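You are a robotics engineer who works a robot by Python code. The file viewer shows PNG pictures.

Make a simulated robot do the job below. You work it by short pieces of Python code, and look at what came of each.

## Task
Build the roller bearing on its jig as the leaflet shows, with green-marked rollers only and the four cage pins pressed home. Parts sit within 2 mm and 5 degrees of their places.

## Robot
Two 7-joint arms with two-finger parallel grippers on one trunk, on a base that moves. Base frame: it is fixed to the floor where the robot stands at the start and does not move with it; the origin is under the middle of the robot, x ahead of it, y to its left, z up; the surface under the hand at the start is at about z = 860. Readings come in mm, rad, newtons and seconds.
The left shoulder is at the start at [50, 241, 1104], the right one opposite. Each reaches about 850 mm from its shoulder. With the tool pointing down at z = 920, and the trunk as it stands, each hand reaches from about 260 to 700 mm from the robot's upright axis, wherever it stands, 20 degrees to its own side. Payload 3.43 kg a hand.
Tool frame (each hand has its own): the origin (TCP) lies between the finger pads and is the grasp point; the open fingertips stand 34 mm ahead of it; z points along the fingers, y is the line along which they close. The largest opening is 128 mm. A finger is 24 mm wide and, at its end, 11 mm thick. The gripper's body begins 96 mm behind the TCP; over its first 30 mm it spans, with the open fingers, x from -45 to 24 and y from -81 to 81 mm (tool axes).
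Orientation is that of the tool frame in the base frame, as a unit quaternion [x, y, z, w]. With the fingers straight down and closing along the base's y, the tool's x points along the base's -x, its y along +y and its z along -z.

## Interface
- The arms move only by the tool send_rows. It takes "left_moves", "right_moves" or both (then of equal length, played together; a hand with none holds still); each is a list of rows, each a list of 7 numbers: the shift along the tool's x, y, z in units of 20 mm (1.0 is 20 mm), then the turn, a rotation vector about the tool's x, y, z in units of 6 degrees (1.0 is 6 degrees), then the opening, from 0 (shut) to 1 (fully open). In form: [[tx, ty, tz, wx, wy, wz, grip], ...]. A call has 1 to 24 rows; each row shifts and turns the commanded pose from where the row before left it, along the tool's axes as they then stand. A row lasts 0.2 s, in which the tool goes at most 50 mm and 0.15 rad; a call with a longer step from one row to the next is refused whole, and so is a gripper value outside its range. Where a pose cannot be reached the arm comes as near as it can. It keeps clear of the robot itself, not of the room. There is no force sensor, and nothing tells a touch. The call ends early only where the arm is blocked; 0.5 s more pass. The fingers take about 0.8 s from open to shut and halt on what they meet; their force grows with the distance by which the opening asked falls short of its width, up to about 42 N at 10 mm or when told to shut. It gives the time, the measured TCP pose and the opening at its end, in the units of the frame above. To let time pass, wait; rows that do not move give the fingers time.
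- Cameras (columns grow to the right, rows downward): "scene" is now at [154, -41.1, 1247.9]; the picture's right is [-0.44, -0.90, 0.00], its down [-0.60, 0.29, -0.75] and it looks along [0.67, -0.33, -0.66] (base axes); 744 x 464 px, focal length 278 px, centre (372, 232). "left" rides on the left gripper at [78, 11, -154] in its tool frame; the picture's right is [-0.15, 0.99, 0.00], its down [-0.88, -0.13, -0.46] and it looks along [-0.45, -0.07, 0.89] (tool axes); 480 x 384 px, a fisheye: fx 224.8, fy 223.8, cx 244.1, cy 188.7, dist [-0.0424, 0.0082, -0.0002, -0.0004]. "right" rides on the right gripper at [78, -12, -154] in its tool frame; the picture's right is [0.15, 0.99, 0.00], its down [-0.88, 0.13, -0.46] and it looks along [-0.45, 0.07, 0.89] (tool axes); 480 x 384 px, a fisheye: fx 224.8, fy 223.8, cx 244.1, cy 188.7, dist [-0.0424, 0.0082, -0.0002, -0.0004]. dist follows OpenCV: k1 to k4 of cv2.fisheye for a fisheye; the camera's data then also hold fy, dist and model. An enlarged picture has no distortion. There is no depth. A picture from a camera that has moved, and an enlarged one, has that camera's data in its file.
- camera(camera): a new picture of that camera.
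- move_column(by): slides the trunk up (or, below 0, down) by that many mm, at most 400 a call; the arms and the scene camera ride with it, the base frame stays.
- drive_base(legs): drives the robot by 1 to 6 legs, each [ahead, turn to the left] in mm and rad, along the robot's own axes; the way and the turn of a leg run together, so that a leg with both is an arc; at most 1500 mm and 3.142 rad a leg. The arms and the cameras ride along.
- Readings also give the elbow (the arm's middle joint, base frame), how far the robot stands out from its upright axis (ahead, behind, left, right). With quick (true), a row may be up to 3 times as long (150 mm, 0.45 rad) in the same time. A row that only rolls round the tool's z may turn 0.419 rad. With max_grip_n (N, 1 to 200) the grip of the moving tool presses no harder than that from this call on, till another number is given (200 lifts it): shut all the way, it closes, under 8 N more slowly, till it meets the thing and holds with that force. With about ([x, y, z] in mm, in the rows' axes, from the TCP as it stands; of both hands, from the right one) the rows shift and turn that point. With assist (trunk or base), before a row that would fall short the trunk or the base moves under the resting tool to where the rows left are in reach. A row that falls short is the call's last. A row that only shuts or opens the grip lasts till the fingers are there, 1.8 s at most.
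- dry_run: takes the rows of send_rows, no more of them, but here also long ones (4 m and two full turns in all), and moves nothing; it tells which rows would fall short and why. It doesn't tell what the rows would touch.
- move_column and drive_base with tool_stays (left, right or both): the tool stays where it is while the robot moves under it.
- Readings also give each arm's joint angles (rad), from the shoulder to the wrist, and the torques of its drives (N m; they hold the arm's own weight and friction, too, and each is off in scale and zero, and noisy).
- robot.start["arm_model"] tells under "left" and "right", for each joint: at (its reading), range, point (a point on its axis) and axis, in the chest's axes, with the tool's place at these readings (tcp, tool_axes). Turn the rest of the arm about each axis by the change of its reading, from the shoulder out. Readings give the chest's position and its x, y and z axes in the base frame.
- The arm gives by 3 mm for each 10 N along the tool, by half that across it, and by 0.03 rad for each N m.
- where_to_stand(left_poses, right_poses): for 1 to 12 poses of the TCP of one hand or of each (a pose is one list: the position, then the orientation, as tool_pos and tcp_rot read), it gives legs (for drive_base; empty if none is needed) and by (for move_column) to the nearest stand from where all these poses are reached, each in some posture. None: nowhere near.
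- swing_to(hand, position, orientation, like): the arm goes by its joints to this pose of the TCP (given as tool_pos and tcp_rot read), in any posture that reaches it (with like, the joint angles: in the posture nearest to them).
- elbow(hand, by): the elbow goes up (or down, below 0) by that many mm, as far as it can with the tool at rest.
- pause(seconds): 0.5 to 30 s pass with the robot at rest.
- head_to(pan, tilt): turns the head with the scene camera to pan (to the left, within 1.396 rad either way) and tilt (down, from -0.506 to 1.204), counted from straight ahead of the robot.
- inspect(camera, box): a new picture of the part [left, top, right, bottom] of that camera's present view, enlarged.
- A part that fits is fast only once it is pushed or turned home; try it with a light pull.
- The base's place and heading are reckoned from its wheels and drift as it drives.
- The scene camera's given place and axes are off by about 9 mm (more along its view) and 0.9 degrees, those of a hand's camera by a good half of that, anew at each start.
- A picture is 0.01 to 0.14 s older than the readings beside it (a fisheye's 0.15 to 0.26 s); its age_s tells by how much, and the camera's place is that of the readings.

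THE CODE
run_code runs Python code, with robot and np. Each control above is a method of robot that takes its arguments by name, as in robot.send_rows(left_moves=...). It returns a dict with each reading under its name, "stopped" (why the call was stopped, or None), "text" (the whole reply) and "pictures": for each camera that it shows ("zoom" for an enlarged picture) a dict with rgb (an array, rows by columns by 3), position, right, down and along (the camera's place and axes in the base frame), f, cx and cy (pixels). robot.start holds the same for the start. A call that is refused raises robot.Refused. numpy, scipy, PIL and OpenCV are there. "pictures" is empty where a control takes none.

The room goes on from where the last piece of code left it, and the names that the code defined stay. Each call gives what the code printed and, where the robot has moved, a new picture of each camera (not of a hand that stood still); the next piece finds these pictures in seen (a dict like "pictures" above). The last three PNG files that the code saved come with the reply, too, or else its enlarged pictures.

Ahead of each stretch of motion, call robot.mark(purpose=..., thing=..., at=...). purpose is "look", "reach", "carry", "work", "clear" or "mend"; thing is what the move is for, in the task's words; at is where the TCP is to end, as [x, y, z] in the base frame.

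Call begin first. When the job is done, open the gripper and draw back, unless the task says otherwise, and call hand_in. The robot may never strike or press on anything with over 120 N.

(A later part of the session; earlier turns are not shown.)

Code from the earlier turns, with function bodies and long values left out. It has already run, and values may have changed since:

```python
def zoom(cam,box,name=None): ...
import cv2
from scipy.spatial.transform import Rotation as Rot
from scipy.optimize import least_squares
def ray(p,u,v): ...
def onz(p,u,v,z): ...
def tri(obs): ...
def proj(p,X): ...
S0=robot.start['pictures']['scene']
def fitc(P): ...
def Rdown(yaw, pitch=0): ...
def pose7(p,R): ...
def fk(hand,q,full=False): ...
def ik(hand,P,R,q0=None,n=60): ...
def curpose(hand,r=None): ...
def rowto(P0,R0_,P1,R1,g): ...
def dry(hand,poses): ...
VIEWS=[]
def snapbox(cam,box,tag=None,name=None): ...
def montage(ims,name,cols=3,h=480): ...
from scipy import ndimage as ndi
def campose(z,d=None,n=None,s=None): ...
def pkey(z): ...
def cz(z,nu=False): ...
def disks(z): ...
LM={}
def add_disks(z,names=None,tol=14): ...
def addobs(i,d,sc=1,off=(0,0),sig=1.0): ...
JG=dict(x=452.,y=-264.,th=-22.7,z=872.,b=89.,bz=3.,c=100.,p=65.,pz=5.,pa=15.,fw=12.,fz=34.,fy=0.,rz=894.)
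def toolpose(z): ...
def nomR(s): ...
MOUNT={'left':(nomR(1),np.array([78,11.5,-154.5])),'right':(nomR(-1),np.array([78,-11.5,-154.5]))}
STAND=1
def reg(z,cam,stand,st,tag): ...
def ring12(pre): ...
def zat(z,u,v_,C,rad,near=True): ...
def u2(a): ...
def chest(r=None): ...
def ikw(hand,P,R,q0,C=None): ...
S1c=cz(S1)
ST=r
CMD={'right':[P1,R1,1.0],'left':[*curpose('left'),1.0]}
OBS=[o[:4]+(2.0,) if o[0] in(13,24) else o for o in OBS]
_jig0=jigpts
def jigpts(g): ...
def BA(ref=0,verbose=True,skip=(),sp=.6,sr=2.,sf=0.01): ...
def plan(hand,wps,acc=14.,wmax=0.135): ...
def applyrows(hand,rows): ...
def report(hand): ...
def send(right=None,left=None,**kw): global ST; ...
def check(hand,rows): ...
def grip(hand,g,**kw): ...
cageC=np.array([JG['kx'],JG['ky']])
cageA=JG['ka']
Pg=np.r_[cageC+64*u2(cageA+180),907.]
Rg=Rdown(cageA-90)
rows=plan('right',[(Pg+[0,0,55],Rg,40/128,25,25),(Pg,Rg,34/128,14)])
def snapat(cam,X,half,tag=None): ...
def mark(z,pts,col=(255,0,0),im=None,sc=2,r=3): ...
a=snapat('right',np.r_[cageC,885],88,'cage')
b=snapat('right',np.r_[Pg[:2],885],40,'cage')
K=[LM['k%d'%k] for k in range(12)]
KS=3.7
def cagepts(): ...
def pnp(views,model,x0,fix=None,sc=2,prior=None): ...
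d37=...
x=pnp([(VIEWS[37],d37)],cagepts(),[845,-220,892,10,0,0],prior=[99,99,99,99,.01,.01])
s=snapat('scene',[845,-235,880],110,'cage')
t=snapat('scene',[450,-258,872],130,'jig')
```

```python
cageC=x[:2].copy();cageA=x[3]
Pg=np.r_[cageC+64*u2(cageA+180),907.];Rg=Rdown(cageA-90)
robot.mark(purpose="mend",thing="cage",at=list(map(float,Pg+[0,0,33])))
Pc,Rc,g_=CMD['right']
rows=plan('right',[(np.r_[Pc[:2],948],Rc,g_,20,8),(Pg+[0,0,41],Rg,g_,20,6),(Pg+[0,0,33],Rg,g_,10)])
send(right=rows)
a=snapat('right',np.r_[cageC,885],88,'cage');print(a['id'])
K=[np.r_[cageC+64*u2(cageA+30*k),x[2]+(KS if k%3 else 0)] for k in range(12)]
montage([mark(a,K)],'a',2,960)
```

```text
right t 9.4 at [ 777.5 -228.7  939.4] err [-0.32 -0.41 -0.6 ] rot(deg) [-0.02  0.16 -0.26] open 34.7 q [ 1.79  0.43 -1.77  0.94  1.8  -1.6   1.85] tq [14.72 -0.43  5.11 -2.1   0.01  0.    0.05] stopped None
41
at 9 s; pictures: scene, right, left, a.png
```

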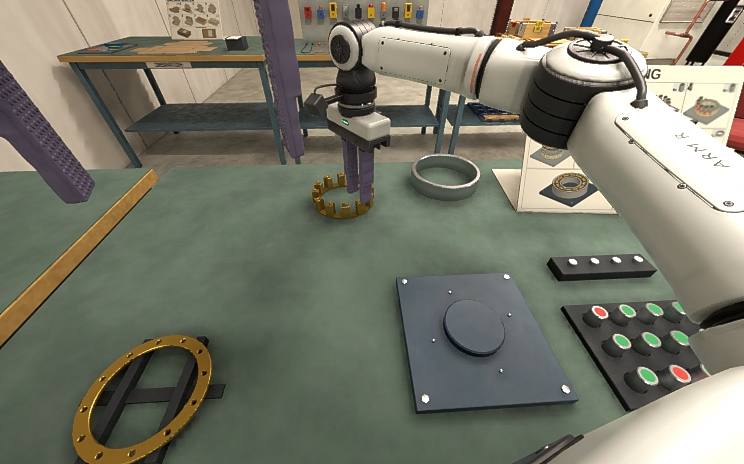

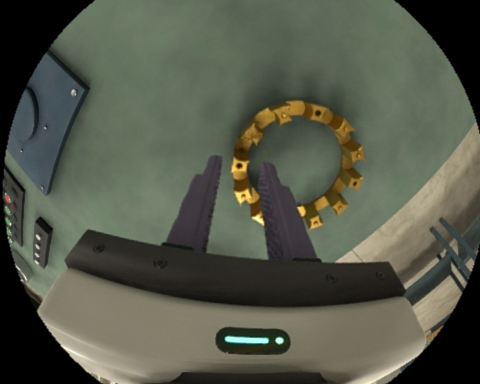

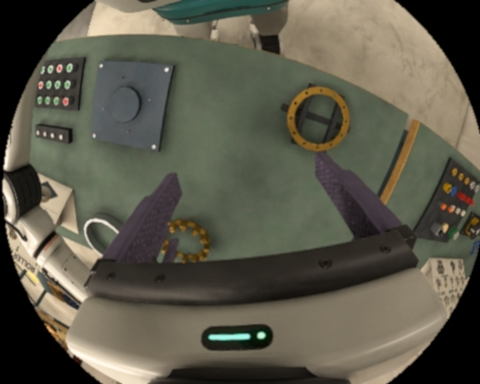

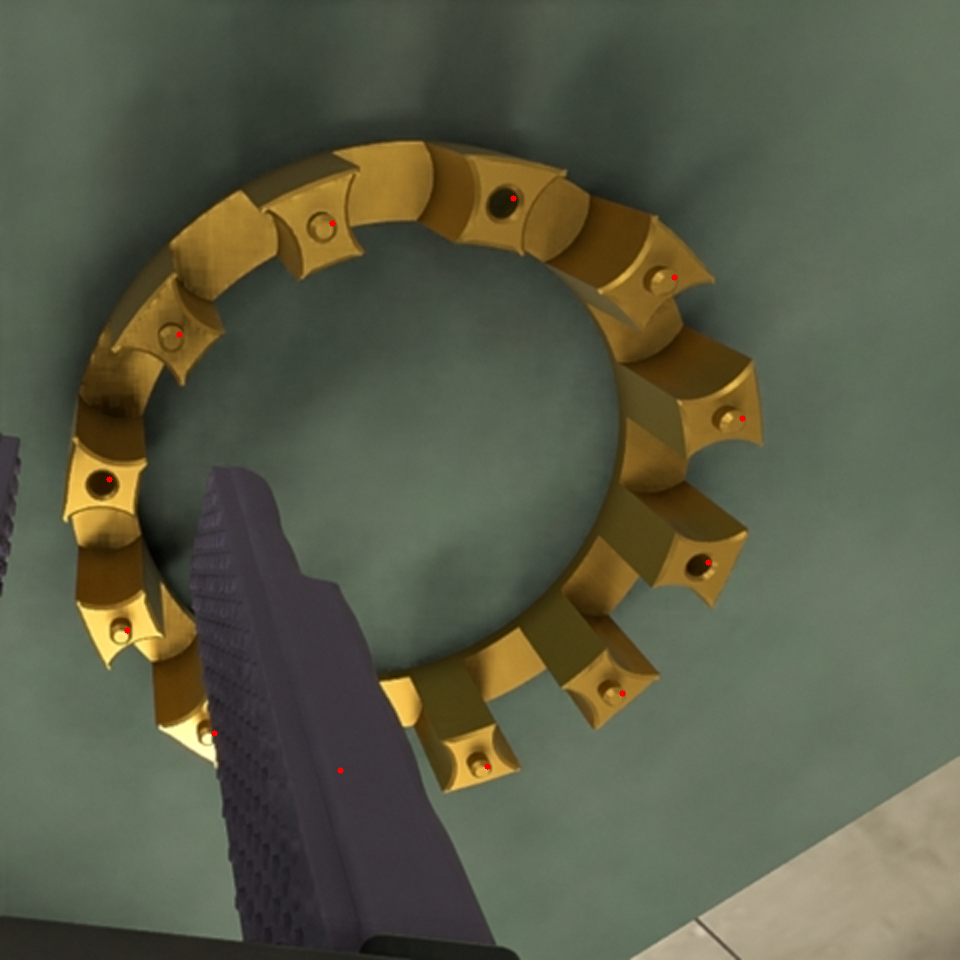

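```python
d41=dict(k6=(102,483),k7=(121,633),k10=(481,767),k11=(613,694),k0=(701,566),k1=(730,420),k2=(663,281),k3=(504,203),k4=(322,228),k5=(172,338))
x=pnp([(VIEWS[41],d41)],cagepts(),[840,-214,892,12,0,0],prior=[99,99,99,99,.1,.1])
cageC=x[:2].copy();cageA=x[3]
Pg=np.r_[cageC+64*u2(cageA+180),x[2]-32+13+34];Rg=Rdown(cageA-90);print(Pg)
robot.mark(purpose="reach",thing="cage",at=list(map(float,Pg)))
send(right=plan('right',[(Pg,Rg,30/128,12)]))
P,R=curpose('right')
if abs(P[2]-Pg[2])<2.5: grip('right',0)
a=snapat('right',np.r_[cageC,885],88,'cage');print(a['id'])
K=[np.r_[cageC+64*u2(cageA+30*k),x[2]+(KS if k%3 else 0)] for k in range(12)]
montage([mark(a,K)],'a',2,960)
```

```text
pnp [ 839.33 -215.66  890.57   12.7    -0.      0.  ] rms 0.36 sd [0.14 0.09 0.29 0.08 0.06 0.06]
[ 776.89 -229.73  905.57]
right t 10.6 at [ 777.3 -230.1  904.7] err [ 0.41 -0.37 -0.87] rot(deg) [-0.02  0.16 -0.36] open 30.6 q [ 1.73  0.45 -1.78  0.98  1.77 -1.54  1.86] tq [15.46  0.34  4.96 -1.14  0.02  0.01  0.1 ] stopped None
right t 11.3 at [ 777.4 -230.1  905. ] err [ 0.51 -0.37 -0.57] rot(deg) [-0.09  0.07  0.28] open 15.2 q [ 1.73  0.45 -1.77  0.98  1.76 -1.54  1.85] tq [14.95  0.17  4.91 -1.43  0.15 -0.12  0.13] stopped None
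42
at 11 s; pictures: scene, right, a.png
```

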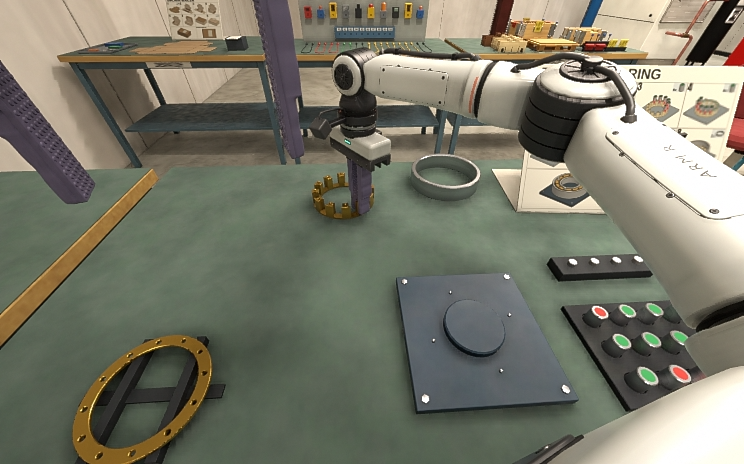

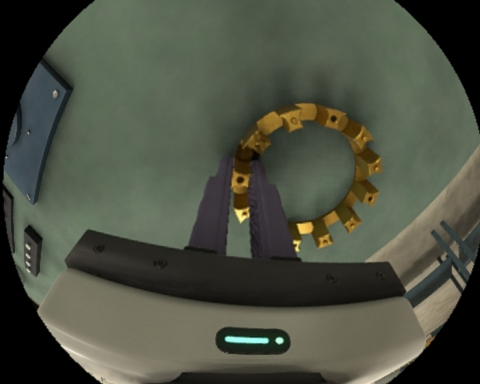

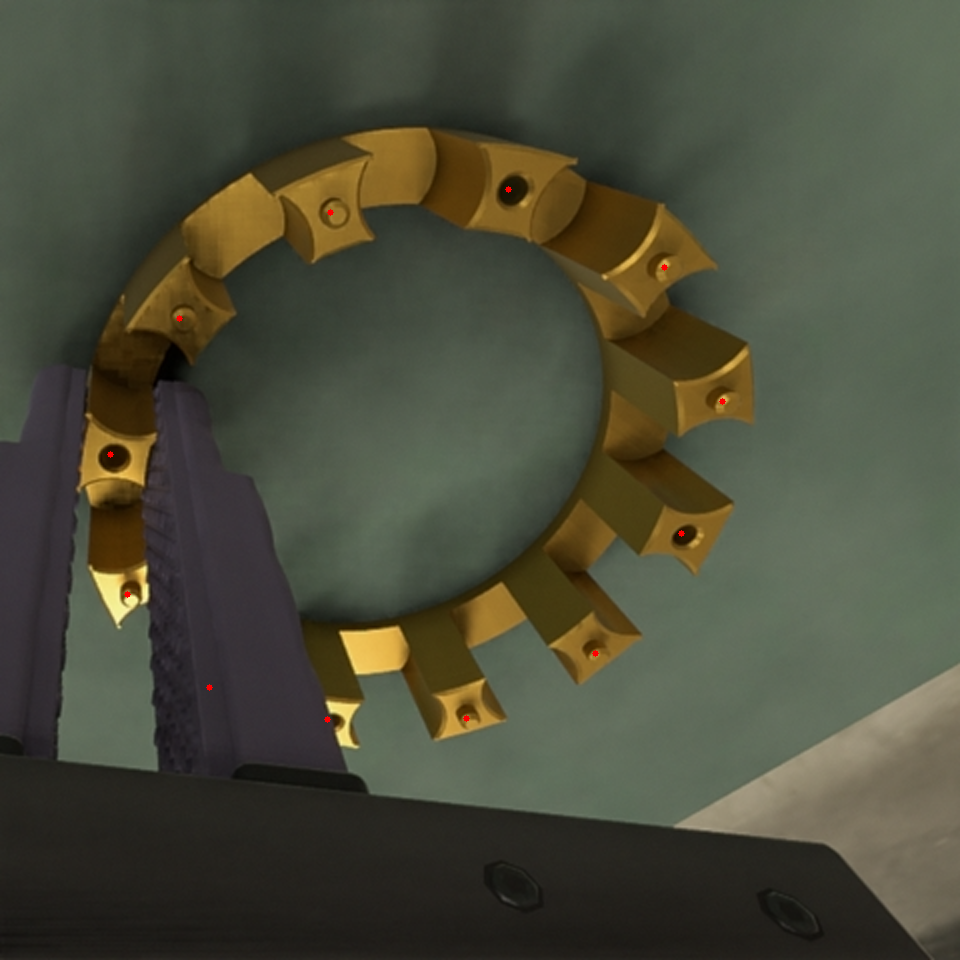

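```python
d42=dict(k6=(114,458),k7=(131,596),k10=(467,719),k11=(597,654),k0=(685,536),k1=(724,403),k2=(665,268),k3=(514,191),k4=(335,213),k5=(184,320))
x42=pnp([(VIEWS[42],d42)],cagepts(),[840,-214,892,12,0,0])
def Rz(a): return Rot.from_euler('z',a,degrees=True).as_matrix()
def standafter(d,turn,x0=172.,y0=0.,h0=0.):
    h=np.radians(h0);return np.array([x0+d/turn*(np.sin(h+turn)-np.sin(h)),y0-d/turn*(np.cos(h+turn)-np.cos(h)),h0+np.degrees(turn)])
def tonow(S,P,yaw,now=(172.,0.,0.)):
    Q=Rz(now[2]-S[2]);return Q@(np.array(P,float)-[S[0],S[1],0])+[now[0],now[1],0],Rdown(yaw+now[2]-S[2])
JC=np.array([JG['x'],JG['y']])
def dry2(hand,poses):
    P,R,_=CMD[hand];rows=[]
    for P1,R1 in poses:rows.append(rowto(P,R,P1,R1,0.3));P,R=P1,R1
    return robot.dry_run(**{hand+'_moves':rows})['text']
for d,turn in[(-80,-.5),(-70,-.6)]:
    S=standafter(d,turn);print('stand',S)
    T=[(np.r_[JC+64*u2(-97.8),970],-7.8),(np.r_[LM['r10'][:2],915],-22.8),(np.r_[JC+64*u2(7),970],-82.8),(np.r_[LM['r14'][:2],915],67.2),(np.r_[JC+64*u2(157),920],67.2),(np.r_[LM['r4'][:2],960],-112.8),(np.r_[JC+64*u2(37),920],-52.8),([420,-612,910],-22.8),([275,-700,915],0)]
    print(dry2('right',[tonow(S,*t) for t in T]))
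    for t in T:
        q,e,mg,el=ikw('right',*tonow(S,*t),np.array([1.7,.8,-1.7,1.5,1.7,-1.6,0.5]));print('  ',t[0],q,round(e),round(mg,2))
    print(dry2('left',[tonow(S,*t) for t in[([571,221,1060],-8),([571,221,905],-8),([571,221,980],-8),([458,-195,980],-8),([458,-195,935],-8)]]))
```

```text
pnp [ 840.02 -215.69  890.62   12.54   -0.28    0.33] rms 0.52 sd [0.16 0.11 0.31 0.1  0.27 0.24]
stand [ 95.29  19.59 -28.65]
right hand would fall short: row 5, 6 (row 5: the arm would meet the other arm; short by 36.0 mm and 0.0 rad; another posture of the arm reaches the last pose; with assist the robot looks for a place from which the rows are in reach)
   [ 440.89 -321.39  970.  ] [ 1.94  0.56 -1.75  1.65  1.89 -1.57  0.71] 0 0.44
   [ 300.22 -396.39  915.  ] [ 1.85  1.11 -1.73  2.12  1.72 -1.58  0.9 ] 0 0.4
   [ 513.1  -250.18  970.  ] [ 1.91  0.23 -1.74  1.35  1.91 -1.56  2.03] 0 0.45
   [ 235.12 -550.95  915.  ] [ 1.76  1.41 -1.64  1.85  1.64 -1.68 -1.23] 0 0.32
   [ 390.66 -232.97  920.  ] [ 1.85  0.51 -1.71  1.97  1.8  -1.48 -0.24] 0 0.53
   [ 316.19 -585.03  960.  ] [ 1.94  1.1  -1.8   1.47  1.72 -1.69  1.82] 0 0.31
   [ 500.69 -219.46  920.  ] [ 1.8   0.22 -1.72  1.46  1.8  -1.5   1.64] 0 0.5
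   [420, -612, 910] [ 1.71  0.74 -1.7   0.94  1.67 -1.6   0.09] 0 0.41
   [275, -700, 915] [ 1.75  1.11 -1.7   1.05  1.63 -1.64 -0.55] 0 0.37
every row is in reach
stand [106.13  20.38 -34.38]
right hand would fall short: row 5, 6 (row 5: the arm would meet the other arm; short by 68.0 mm and 0.0 rad; another posture of the arm reaches the last pose; with assist the robot looks for a place from which the rows are in reach)
   [ 440.89 -321.39  970.  ] [ 1.93  0.44 -1.74  1.59  1.9  -1.56  0.66] 0 0.45
   [ 300.22 -396.39  915.  ] [ 1.85  0.98 -1.74  2.06  1.73 -1.56  0.86] 0 0.45
   [ 513.1  -250.18  970.  ] [ 1.9   0.12 -1.72  1.27  1.91 -1.57  1.98] 0 0.44
   [ 235.12 -550.95  915.  ] [ 1.8   1.27 -1.7   1.79  1.66 -1.65 -1.25] 0 0.36
   [ 390.66 -232.97  920.  ] [ 1.85  0.4  -1.7   1.91  1.81 -1.47 -0.29] 0 0.54
   [ 316.19 -585.03  960.  ] [ 1.91  0.96 -1.8   1.39  1.75 -1.66  1.78] 0 0.35
   [ 500.69 -219.46  920.  ] [ 1.79  0.11 -1.7   1.4   1.81 -1.51  1.59] 0 0.5
   [420, -612, 910] [ 1.69  0.57 -1.68  0.8   1.67 -1.61  0.02] 0 0.4
   [275, -700, 915] [ 1.73  0.94 -1.7   0.95  1.65 -1.63 -0.6 ] 0 0.38
left hand would fall short: row 1, 2, 3 (row 1: joint 1, 6 at its end (1 is at the shoulder); short by 56.0 mm and 0.07 rad; another posture of the arm reaches the last pose; with assist the robot looks for a place from which the rows are in reach)
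at 11 s; pictures: scene
```

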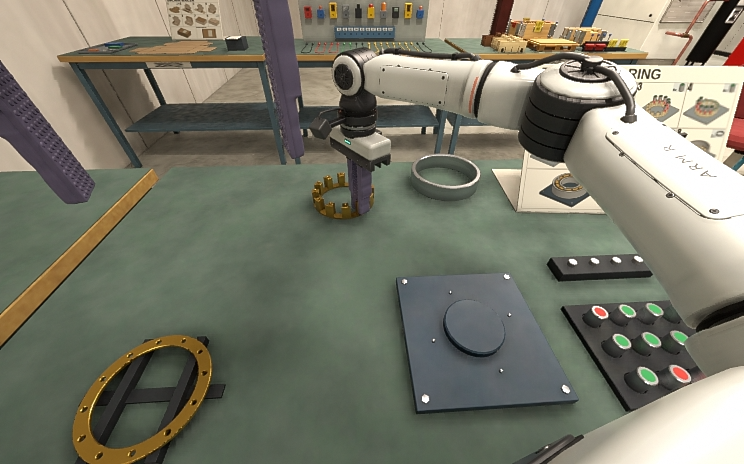

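```python
Pc,Rc,g_=CMD['right']
robot.mark(purpose="carry",thing="cage",at=[441,-321,935])
send(right=plan('right',[(Pc+[-3,0,45],Rc,0,14)]))
a=snapat('right',np.r_[cageC,930],88,'cage');print(a['id'])
def intool(z,X):
    P,R=toolpose2(z);return R.T@(np.array(X)-P)
def toolpose2(z):
    # tool pose implied by this picture's own camera pose
    R=np.array([z['right'],z['down'],z['along']],float).T;u_,_,v_=np.linalg.svd(R);R=u_@v_;Rc,pc=MOUNT[z['cam']];Rt=R@Rc.T
    return np.array(z['position'])-Rt@pc,Rt
def TR_(x): return Rot.from_rotvec(np.radians([x[4],x[5],0])).as_matrix()@Rz(x[3])
Kt={k:intool(VIEWS[42],x42[:3]+TR_(x42)@p) for k,p in cagepts().items()}
P,R=toolpose2(a);montage([mark(a,[P+R@p for p in Kt.values()])],'a',1,960)
```

```text
right t 12.9 at [ 773.7 -230.1  949.7] err [-0.19 -0.37 -0.87] rot(deg) [-0.11  0.23 -0.04] open 15.2 q [ 1.8   0.45 -1.75  0.97  1.78 -1.63  1.86] tq [19.5  -0.79  6.77 -2.36  0.04  0.41  0.  ] stopped None
43
at 13 s; pictures: scene, right, a.png
```

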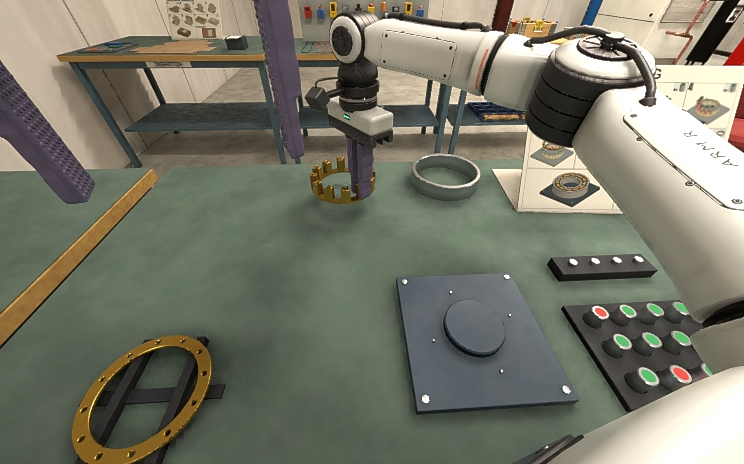

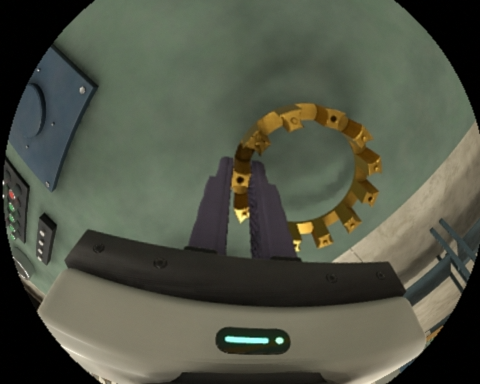

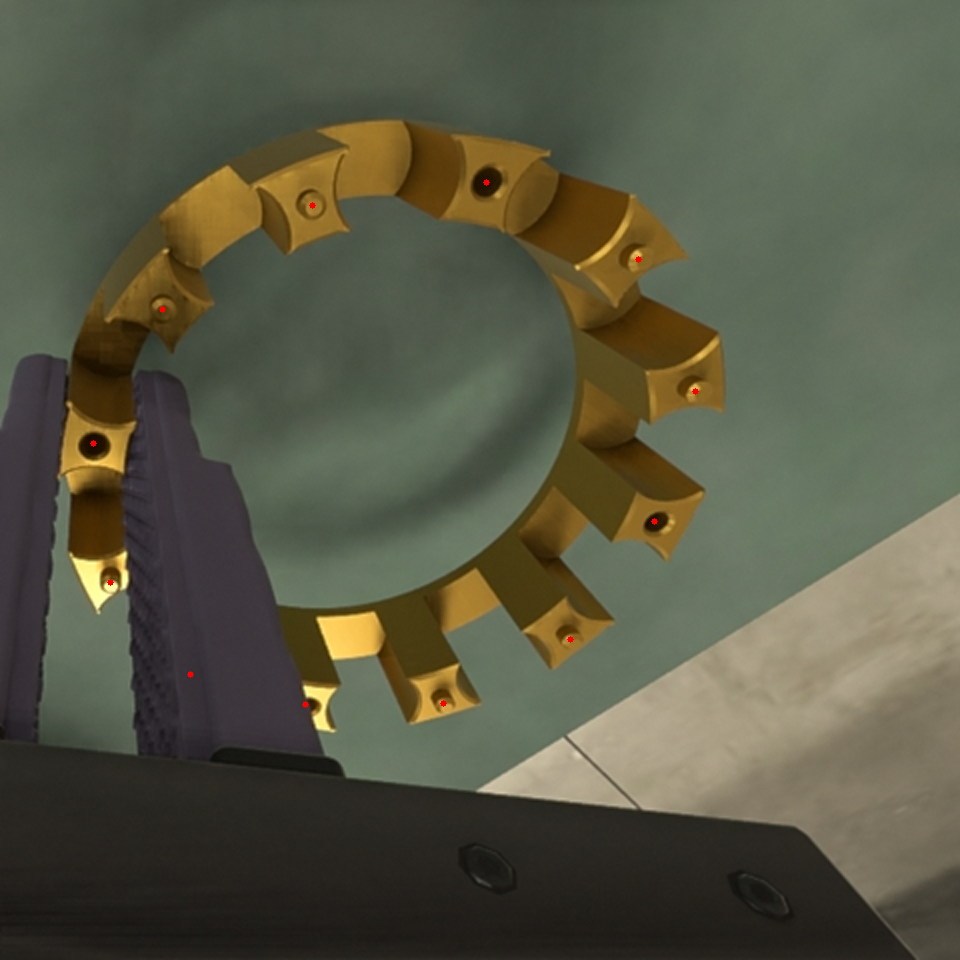

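```python
S=standafter(-85,-.48);print(S)
Pr,Rr=tonow(S,np.r_[JC+64*u2(-97.8),965],-7.8);Pl,Rl=tonow(S,[571,221,1030],-8);print(Pr,Pl)
Pc,Rc,g_=CMD['right']
rr=plan('right',[(Pr,Rr,0,25)],acc=8,wmax=0.11);rl=plan('left',[(Pl,Rl,1.0,42)])
N=max(len(rr),len(rl));pad=lambda r_:r_+[[0,0,0,0,0,0,r_[-1][6]]]*(N-len(r_))
print(len(rr),len(rl),robot.dry_run(right_moves=pad(rr),left_moves=pad(rl))['text'])
print(tri([(cz(dict(S0,cam='scene',stand=0)),160,148),(S1c,157,173)]),[onz(S1c,u,v_,z_) for u,v_,z_ in[(0,320,880),(0,320,900)]])
```

```text
[ 90.23  20.01 -27.5 ]
[ 640.69 -140.89  965.  ] [ 505.63  400.29 1030.  ]
19 14 every row is in reach
(array([1165.9 ,  188.63,  860.23]), [1.1, 1.1]) [array([754.84, 350.11, 880.  ]), array([731.82, 329.23, 900.  ])]
at 13 s; pictures: scene
```

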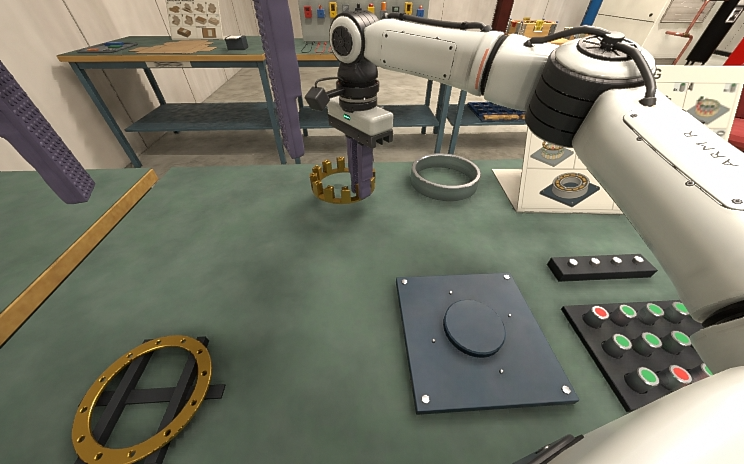

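```python
ok=send(right=rr,left=rl)
if ok:
    before={h:curpose(h) for h in CMD}
    r=robot.drive_base(legs=[[-85,-0.48]]);ST=r;STAND=2;print(r['text'])
```

```text
right t 17.7 at [ 640.  -141.8  964.6] err [-0.69 -0.91 -0.4 ] rot(deg) [ 0.15 -0.21  0.11] open 15.2 q [ 1.85  0.59 -1.64  1.67  1.81 -1.64  0.74] tq [15.34 -0.12  8.42 -2.23  0.38  0.17  0.09] stopped None
left t 17.7 at [ 506.5  399.1 1029.8] err [ 0.87 -1.19 -0.2 ] rot(deg) [-0.08  0.45  0.2 ] open 128.1 q [ 2.14  1.42 -1.62  1.99  1.88 -2.    0.98] tq [ 6.42 -5.46  5.2  -1.77  0.05  0.05 -0.03] stopped None
clock: 19.6
left_tool_pos: [573.6, 215.2, 1030.4]
left_tcp_rot: [0.074, 0.997, 0.001, -0.004]
left_opening: 128.1
left_joint angles: [2.14, 1.419, -1.62, 1.991, 1.881, -2.004, 0.979]
left_joint torques: [6.89, -5.19, 5.23, -1.7, 0.08, 0.11, -0.06]
left_elbow: [441.3, 452.5, 1135.4]
right_tool_pos: [438.8, -327.3, 965.3]
right_tcp_rot: [0.074, 0.997, -0.001, -0.003]
right_opening: 15.2
right_joint angles: [1.852, 0.579, -1.637, 1.653, 1.813, -1.646, 0.733]
right_joint torques: [14.6, 0.31, 8.28, -2.24, 0.36, 0.16, 0.05]
right_elbow: [180.7, -476.9, 1175.0]
trunk travel left (down, up): [-272.0, 129.0]
robot x, y, heading: [85.8, 17.2, -0.484]
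stands out: [518.0, 280.0, 606.0, 456.0]
chest position: [90.8, 19.6, 1100.9]
chest axes: [[0.8827, -0.47, -0.0007], [0.47, 0.8827, -0.0001], [0.0006, -0.0002, 1.0]]
head pan, tilt: [-0.456, 0.726]
at 20 s; pictures: scene, right, left
```

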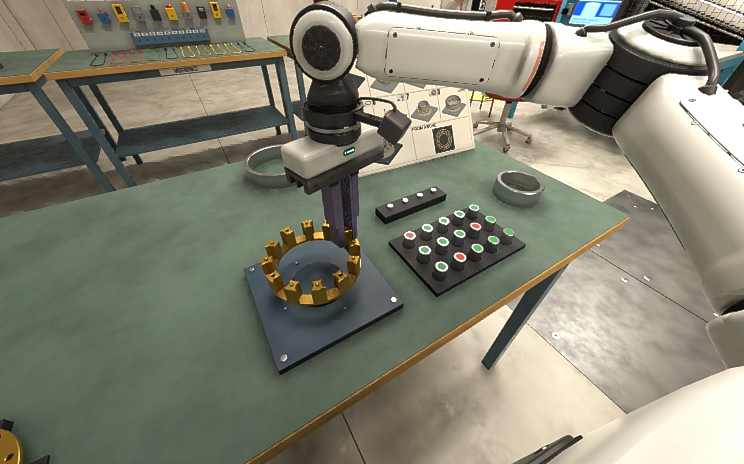

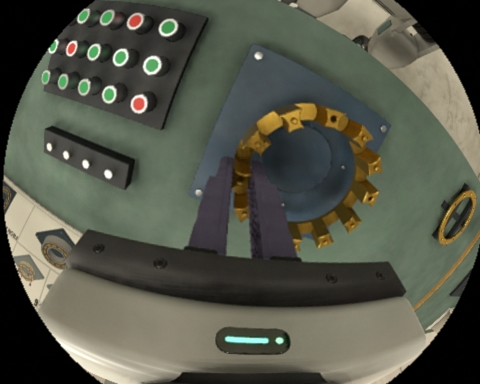

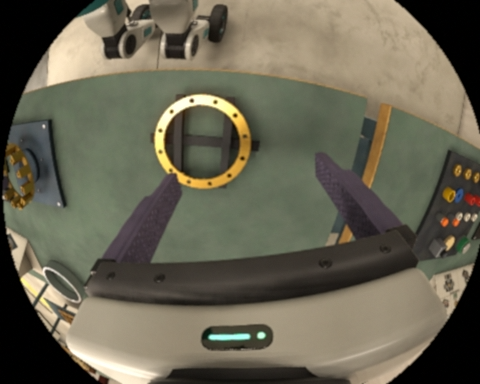

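```python
dy=-28.14
for h in CMD:
    Pb,Rb=before[h];Pc,Rc,g_=CMD[h];P,R=curpose(h);CMD[h]=[P-Rz(dy)@(Pb-Pc)*0.5,Rz(dy)@Rc,g_];report(h)
def bright(z,X,rad=9,show=None):
    c=cz(z);u,v_=proj(c,X)[0];dist=np.linalg.norm(np.array(X)-c['position']);rp=rad*z['f']/dist*1.3
    im=z['rgb'].astype(float);H,W=im.shape[:2];yy,xx=np.mgrid[:H,:W];m=np.hypot(xx-u,yy-v_)<rp
    if m.sum()<30:return None
    s=ndi.gaussian_filter(im[...,0],.7);bg=np.median(s[m]);top=np.percentile(s[m],95);b=m&(s>bg+.35*(top-bg))
    lab,n=ndi.label(b)
    if n==0:return None
    b=ndi.binary_fill_holes(lab==1+np.argmax(ndi.sum(b,lab,range(1,n+1))));ys,xs=np.nonzero(b)
    return xs.mean()+.5,ys.mean()+.5
w=[snapbox('right',[92,0,200,125],'tray'),snapbox('right',[36,5,125,108],'tray'),snapbox('scene',[390,195,525,292],'tray'),snapbox('scene',[238,215,412,378],'jig'),snapbox('left',[148,88,260,196],'lid'),snapbox('left',[8,112,72,212],'jig')]
print([z['id'] for z in w],[add_disks(w[i]) for i in range(3)])
bz=[snapat('right',LM[k],22,'jig') for k in('NR','NL','FR','pl','pf')];print([z['id'] for z in bz])
ims=[]
for z,k in zip(bz,('NR','NL','FR','pl','pf')):
    im=mark(z,[LM[k]],sc=1);b=bright(z,LM[k],11) if k[0]!='p' else None;print(k,b)
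    if b:cv2.circle(im,(int(b[0]),int(b[1])),2,(0,255,0),-1)
    ims.append(im)
montage(ims,'a',5,384);montage([w[3]],'b',1,928);montage([w[4]],'c',1,960)
```

```text
right t 19.6 at [ 438.8 -327.3  965.3] err [-0.52 -0.24 -0.2 ] rot(deg) [-0.09  0.35 -0.05] open 15.2 q [ 1.85  0.58 -1.64  1.65  1.81 -1.65  0.73] tq [14.6   0.31  8.28 -2.24  0.36  0.16  0.05] stopped None
left t 19.6 at [ 573.6  215.2 1030.4] err [ 0.1  -0.73 -0.1 ] rot(deg) [0.15 0.45 0.15] open 128.1 q [ 2.14  1.42 -1.62  1.99  1.88 -2.    0.98] tq [ 6.89 -5.19  5.23 -1.7   0.08  0.11 -0.06] stopped None
[44, 45, 46, 47, 48, 49] [15, 13, 15]
[50, 51, 52, 53, 54]
NR (np.float64(207.6539092961215), np.float64(195.00482249127847))
NL (np.float64(270.3662854629426), np.float64(280.5609192874423))
FR (np.float64(206.42556917688268), np.float64(195.00350262697023))
pl None
pf None
at 20 s; pictures: a.png, b.png, c.png
```

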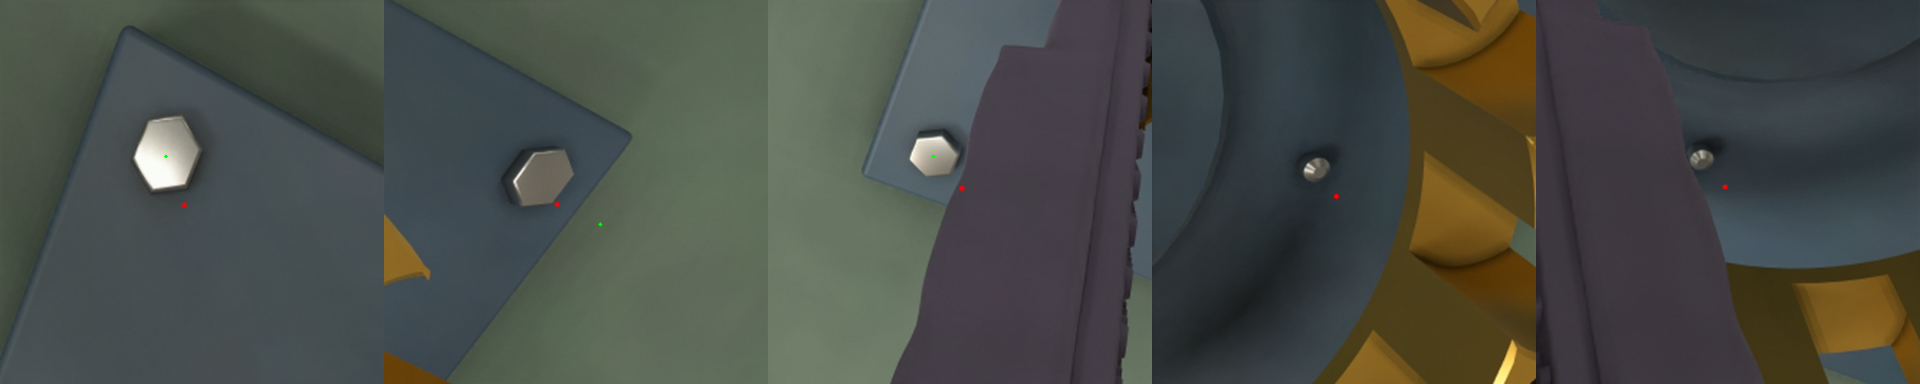

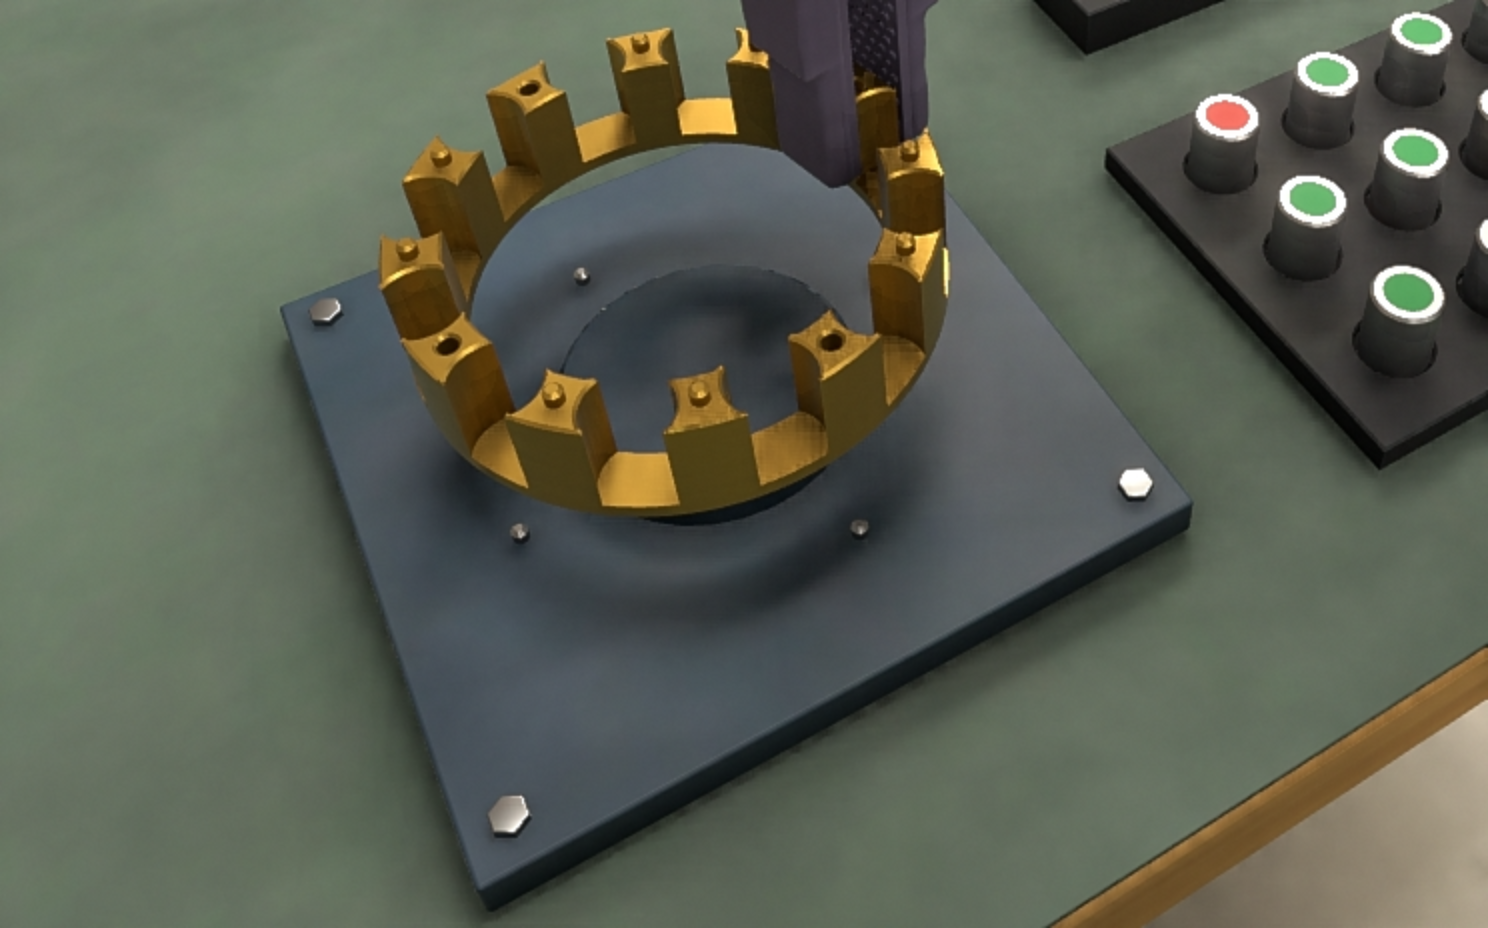

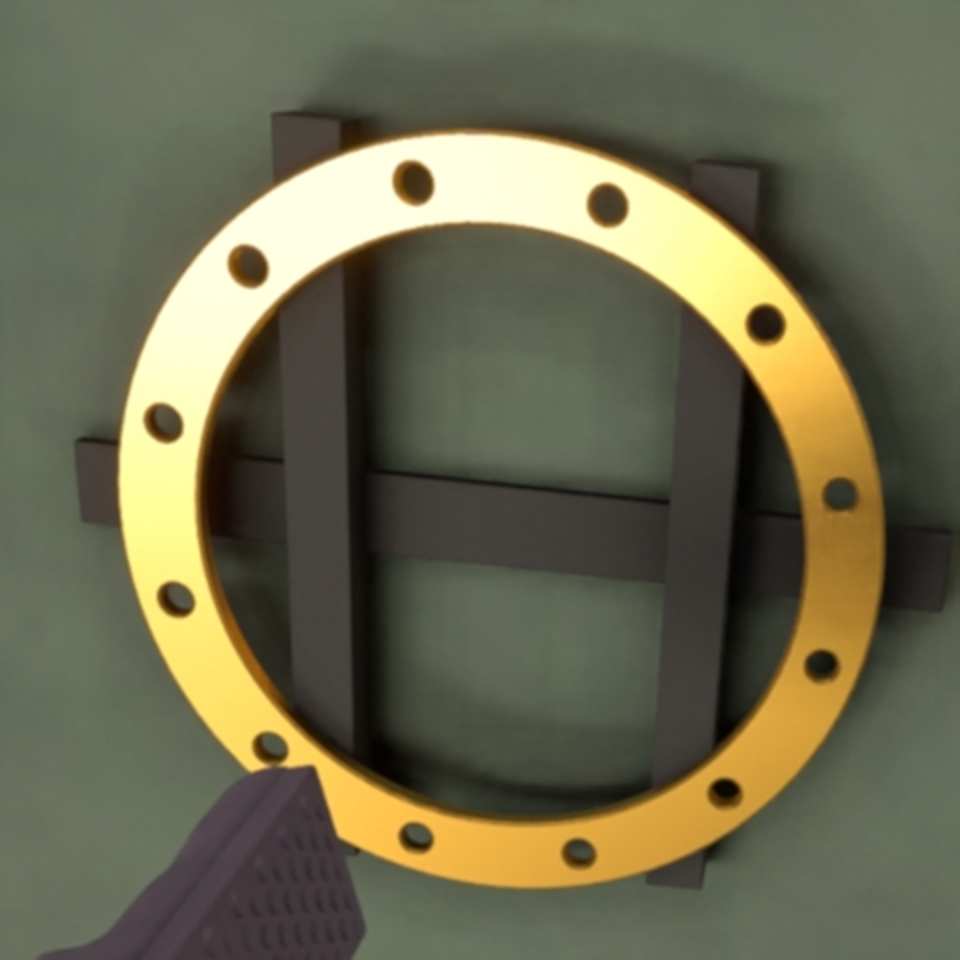

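```python
for i,k,uv in[(50,'NR',(167,154)),(51,'NL',(159,177)),(52,'FR',(166,156)),(53,'pl',(166,171)),(54,'pf',(164,161))]:addobs(i,{k:uv},0.8,sig=1.5)
addobs(47,dict(FL=(325,309),NL=(508,815),NR=(1136,482),pf=(581,272),pl=(518,529),pn=(860,524),cFL=(280,308),cNL=(482,890),cNR=(1193,501)),2)
for u,v_ in[(413,183),(608,205),(765,325),(841,495),(822,666),(725,793),(579,854),(415,838),(271,748),(176,599),(163,423),(248,266)]:
    X=onz(cz(VIEWS[48]),u/2,v_/2,876);k=min((k for k in LM if k[0]=='l'),key=lambda k:np.linalg.norm(LM[k]-X));OBS.append((48,k,u/2,v_/2,1.))
BA(ref=2)
a=snapat('right',[448,-263,945],88,'held');print(a['id'])
P,R=toolpose2(a);montage([mark(a,[P+R@p for p in Kt.values()])],'a',1,960)
d47=dict(k5=(909,146),k4=(906,240),k3=(831,340),k2=(700,387),k1=(553,389),k0=(448,343),k11=(406,244),k10=(439,151),k9=(528,88),k8=(640,39))
xs=pnp([(VIEWS[47],d47)],cagepts(),[448,-263,950,82,0,0])
xh=pnp([(VIEWS[42],d42)],cagepts(),[840,-214,892,12,0,0]);ring12('l')
```

```text
0 r tray 10 0.13/0.31 | 1 r tray 10 0.11/0.20 | 4 l tray 15 0.16/0.39 | 7 s tray 15 0.13/0.25 | 2 r jig 11 0.61/1.11 | 3 l jig 10 0.38/0.85 | 8 s jig 12 0.51/1.07 | 15 s tray 11 0.15/0.31 | 16 r tray 15 0.22/0.50 | 19 l tray 15 0.26/0.52 | 17 r jig 9 0.91/2.69 | 18 l jig 11 0.75/2.00 | 14 s jig 12 0.79/3.03 | 13 s cage 12 0.53/0.99 | 21 l cage 5 1.71/4.26 | 22 r cage 4 1.30/2.67 | 24 s cage 12 0.75/1.68 | 25 s lid 12 0.33/0.77 | 20 l lid 11 0.51/1.06 | 5 l lid 7 0.49/0.98 | 30 s tray 10 0.19/0.49 | 31 r tray 15 0.17/0.37 | 26 r cage 11 0.39/0.80 | 27 r jig 12 0.81/3.31 | 44 r tray 15 0.10/0.30 | 45 r tray 13 0.10/0.25 | 46 s tray 15 0.13/0.29 | 50 r jig 1 0.46/0.50 | 51 r jig 1 0.68/0.84 | 52 r jig 1 0.13/0.18 | 53 r jig 1 0.22/0.23 | 54 r jig 1 1.72/2.40 | 47 s jig 9 0.55/1.81 | 48 l lid 12 0.30/0.59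 | f [-1.63  3.54] f [-0.53 -0.27] f [-5.69  2.3 ] f [-4.89  2.41] f [3.23 4.34] f [ 3.82 -3.2 ] f [-0.31  3.03] f [-0.04  2.39] t [-1.94  1.48] t [ 0.34 -1.75] t [1.88 0.22] t [1.27 0.89] t [1.09 2.56] t [0.46 0.82] 
left 0 [-0.05  0.51  0.68 -1.27 -0.81 -1.51]
left 1 [-1.45 -2.59 -1.49  6.72 -2.64  0.88]
left 2 [-0.03  0.57  0.08 -1.73 -0.36  0.31]
right 0 [ 0.4  -0.14  0.52  0.93  1.15  0.39]
right 1 [ 0.64 -1.64 -1.09  4.19  3.39  0.99]
right 1 [ 2.01 -0.01  0.01 -1.25  1.4   1.03]
right 2 [-0.3  -0.04 -0.07 -0.6   2.02 -2.55]
scene 0 [ 0.59  0.21 -0.64 -1.06  1.21  0.29]
scene 1 [-0.56 -0.47  0.53  2.17 -1.48  0.53]
scene 1 [-0.16  0.07  0.81 -0.96  0.63 -0.37]
scene 2 [ 0.06  0.2  -0.7  -0.67 -0.1  -0.59]
[array([ 0.65, -0.43, -0.65]), array([0.61, 0.36, 0.85])]
cost 142.34073061370458
scene [ -7.46   0.32  -0.88 -12.97   6.4   -3.48] +- [0.64 0.89 0.95 1.28 1.44 1.33]
left [-2.14 -1.76 -0.86  4.44 -1.7   3.19] +- [0.44 0.63 1.16 1.84 1.66 1.52]
right [ 1.11 -1.6   2.33 -6.1  11.9  -3.05] +- [0.36 0.54 1.07 1.27 1.27 1.47]
x=443.54±0.61 y=-262.06±0.51 th=-23.22±0.09 z=872.03±1.16 b=87.78±0.12 bz=3.56±0.23 c=99.11±0.14 p=63.84±0.11 pz=4.68±0.23 pa=14.95±0.09 fw=11.31±0.14 fz=33.82±0.93 fy=0.46±0.24 rz=892.96±1.16 kx=836.49±0.80 ky=-257.49±0.81 ka=10.28±0.12 kz=891.82±1.20 ks=3.68±0.24 fs=0.00±0.01 fl=-0.00±0.01 fr=-0.00±0.01 {0: array([-2.7 , -2.78, -7.78, -0.16]), 1: array([-5.96, -3.4 , -8.34,  0.02])}
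55
pnp [ 448.48 -264.23  949.63   81.64    0.15    0.28] rms 0.26 sd [0.53 0.37 0.64 0.13 0.24 0.21]
pnp [ 834.53 -222.4   891.05   12.21   -0.3     0.28] rms 0.52 sd [0.16 0.11 0.31 0.1  0.27 0.25]
l [557.82 152.33] 64.26636855942593 -8.32783878272255 0.1072572381355989 [875.49 875.42 875.36 875.15 875.33 875.37 875.29 875.31 875.73 875.43 875.47 875.5 ]
at 20 s; pictures: a.png
```

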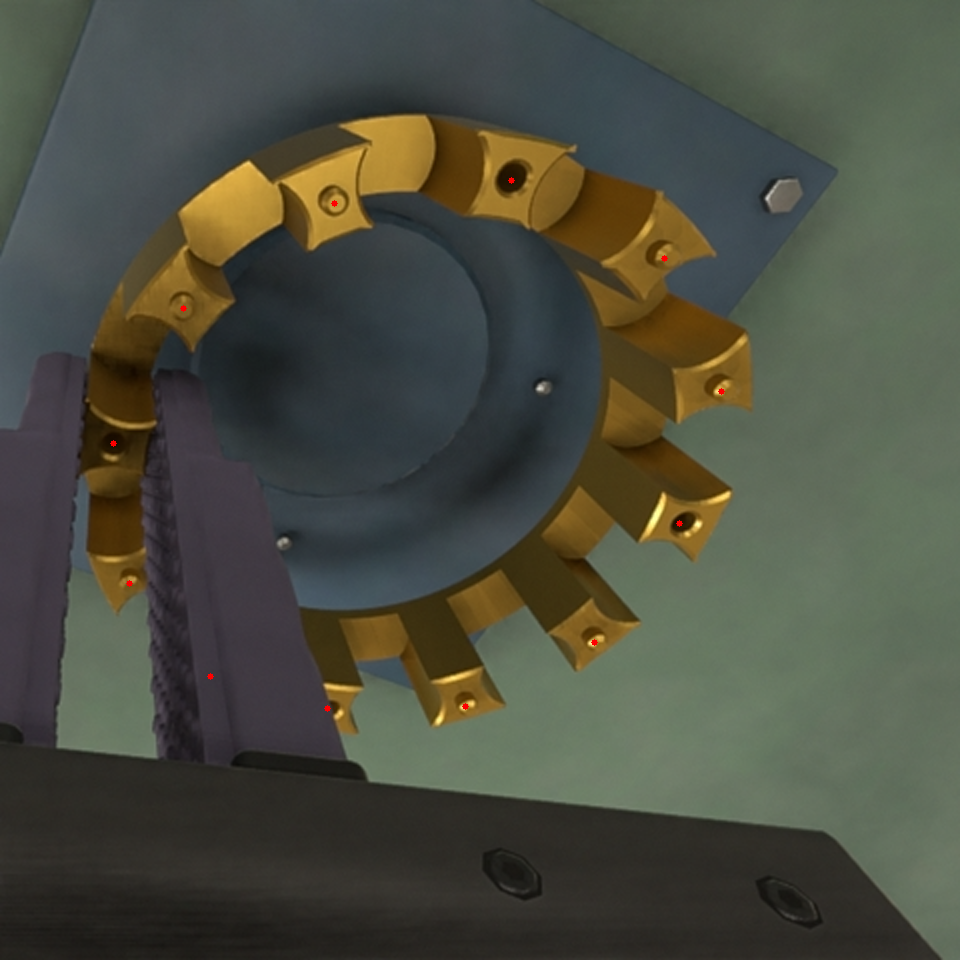

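```python
JM=_jig0(dict(x=0,y=0,z=0,th=0,b=88,bz=3.55,c=99.35,p=64,pz=4.7,pa=15))
def obsof(i): return {o[1]:(o[2]*2,o[3]*2) for o in OBS if o[0]==i and o[1] in JM}
jr=pnp([(VIEWS[i],obsof(i)) for i in range(50,55)],JM,[443,-262,872,-23,0,0],prior=[99,99,99,99,.15,.15])
js=pnp([(VIEWS[47],obsof(47))],JM,[443,-262,872,-23,0,0],prior=[99,99,99,99,.15,.15])
d55=dict(k6=(114,443),k7=(130,584),k10=(466,705),k11=(595,641),k0=(684,522),k1=(722,389),k2=(664,256),k3=(513,178),k4=(334,201),k5=(181,306))
xh=pnp([(VIEWS[55],d55)],cagepts(),[448,-263,950,82,0,0],prior=[99,99,99,99,.3,.3])
print('hand',jr[:3]+[0,0,32]-xh[:3],jr[3]+105-xh[3]);print('scene',js[:3]+[0,0,32]-xs[:3],js[3]+105-xs[3])
print(toolpose2(VIEWS[55]),CMD['right'])
```

```text
pnp [ 443.86 -262.04  871.27  -23.41    0.      0.03] rms 0.74 sd [0.05 0.06 0.1  0.03 0.05 0.08]
pnp [ 444.73 -263.27  871.09  -23.15   -0.01   -0.  ] rms 0.38 sd [0.27 0.2  0.46 0.08 0.09 0.08]
pnp [ 446.56 -262.8   949.17   81.28   -0.14    0.11] rms 0.51 sd [0.13 0.14 0.29 0.09 0.17 0.16]
hand [ -2.69   0.76 -45.9 ] 0.3117993242729682
scene [ -3.75   0.96 -46.54] 0.20667200909007022
(array([ 438.12, -326.53,  963.63]), array([[-0.99,  0.15, -0.01],
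       [ 0.15,  0.99, -0.  ],
       [ 0.01, -0.  , -1.  ]])) [array([ 439.32, -327.06,  965.5 ]), array([[-0.99,  0.15,  0.  ],
       [ 0.15,  0.99,  0.  ],
       [ 0.  ,  0.  , -1.  ]]), 0.0]
at 20 s; pictures: none, as the robot has not moved
```

```python
def moved(hand,d,dyaw=0,about=None):
    Pc,Rc,g_=CMD[hand];about=Pc if about is None else np.array(about,float)
    return Rz(dyaw)@(Pc-about)+about+np.array(d,float),Rz(dyaw)@Rc
P1,R1=moved('right',[-3.0,.8,-38],.27,xh[:3])
robot.mark(purpose="carry",thing="cage",at=list(map(float,P1-[0,0,8])))
send(right=plan('right',[(P1,R1,0,12)],acc=8))
def jigshots(cam,names,half=14):
    zs=[snapat(cam,LM[k],half,'jig') for k in names];print([z['id'] for z in zs]);return zs
zs=jigshots('right',('NR','NL','FR','pl','pf'))
montage([mark(z,[LM[k]],sc=1,r=2) for z,k in zip(zs,('NR','NL','FR','pl','pf'))],'a',5,384)
s=snapat('scene',[444,-262,880],125,'jig');print(s['id']);montage([s],'b',1,928)
```

```text
right t 20.9 at [ 436.1 -324.6  926.2] err [-0.52  1.69 -1.3 ] rot(deg) [-0.09  0.35 -0.44] open 15.2 q [ 1.78  0.59 -1.66  1.69  1.75 -1.58  0.75] tq [14.62 -0.23  8.43 -2.02  0.32  0.31  0.01] stopped None
[56, 57, 58, 59, 60]
61
at 21 s; pictures: scene, right, a.png, b.png
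```

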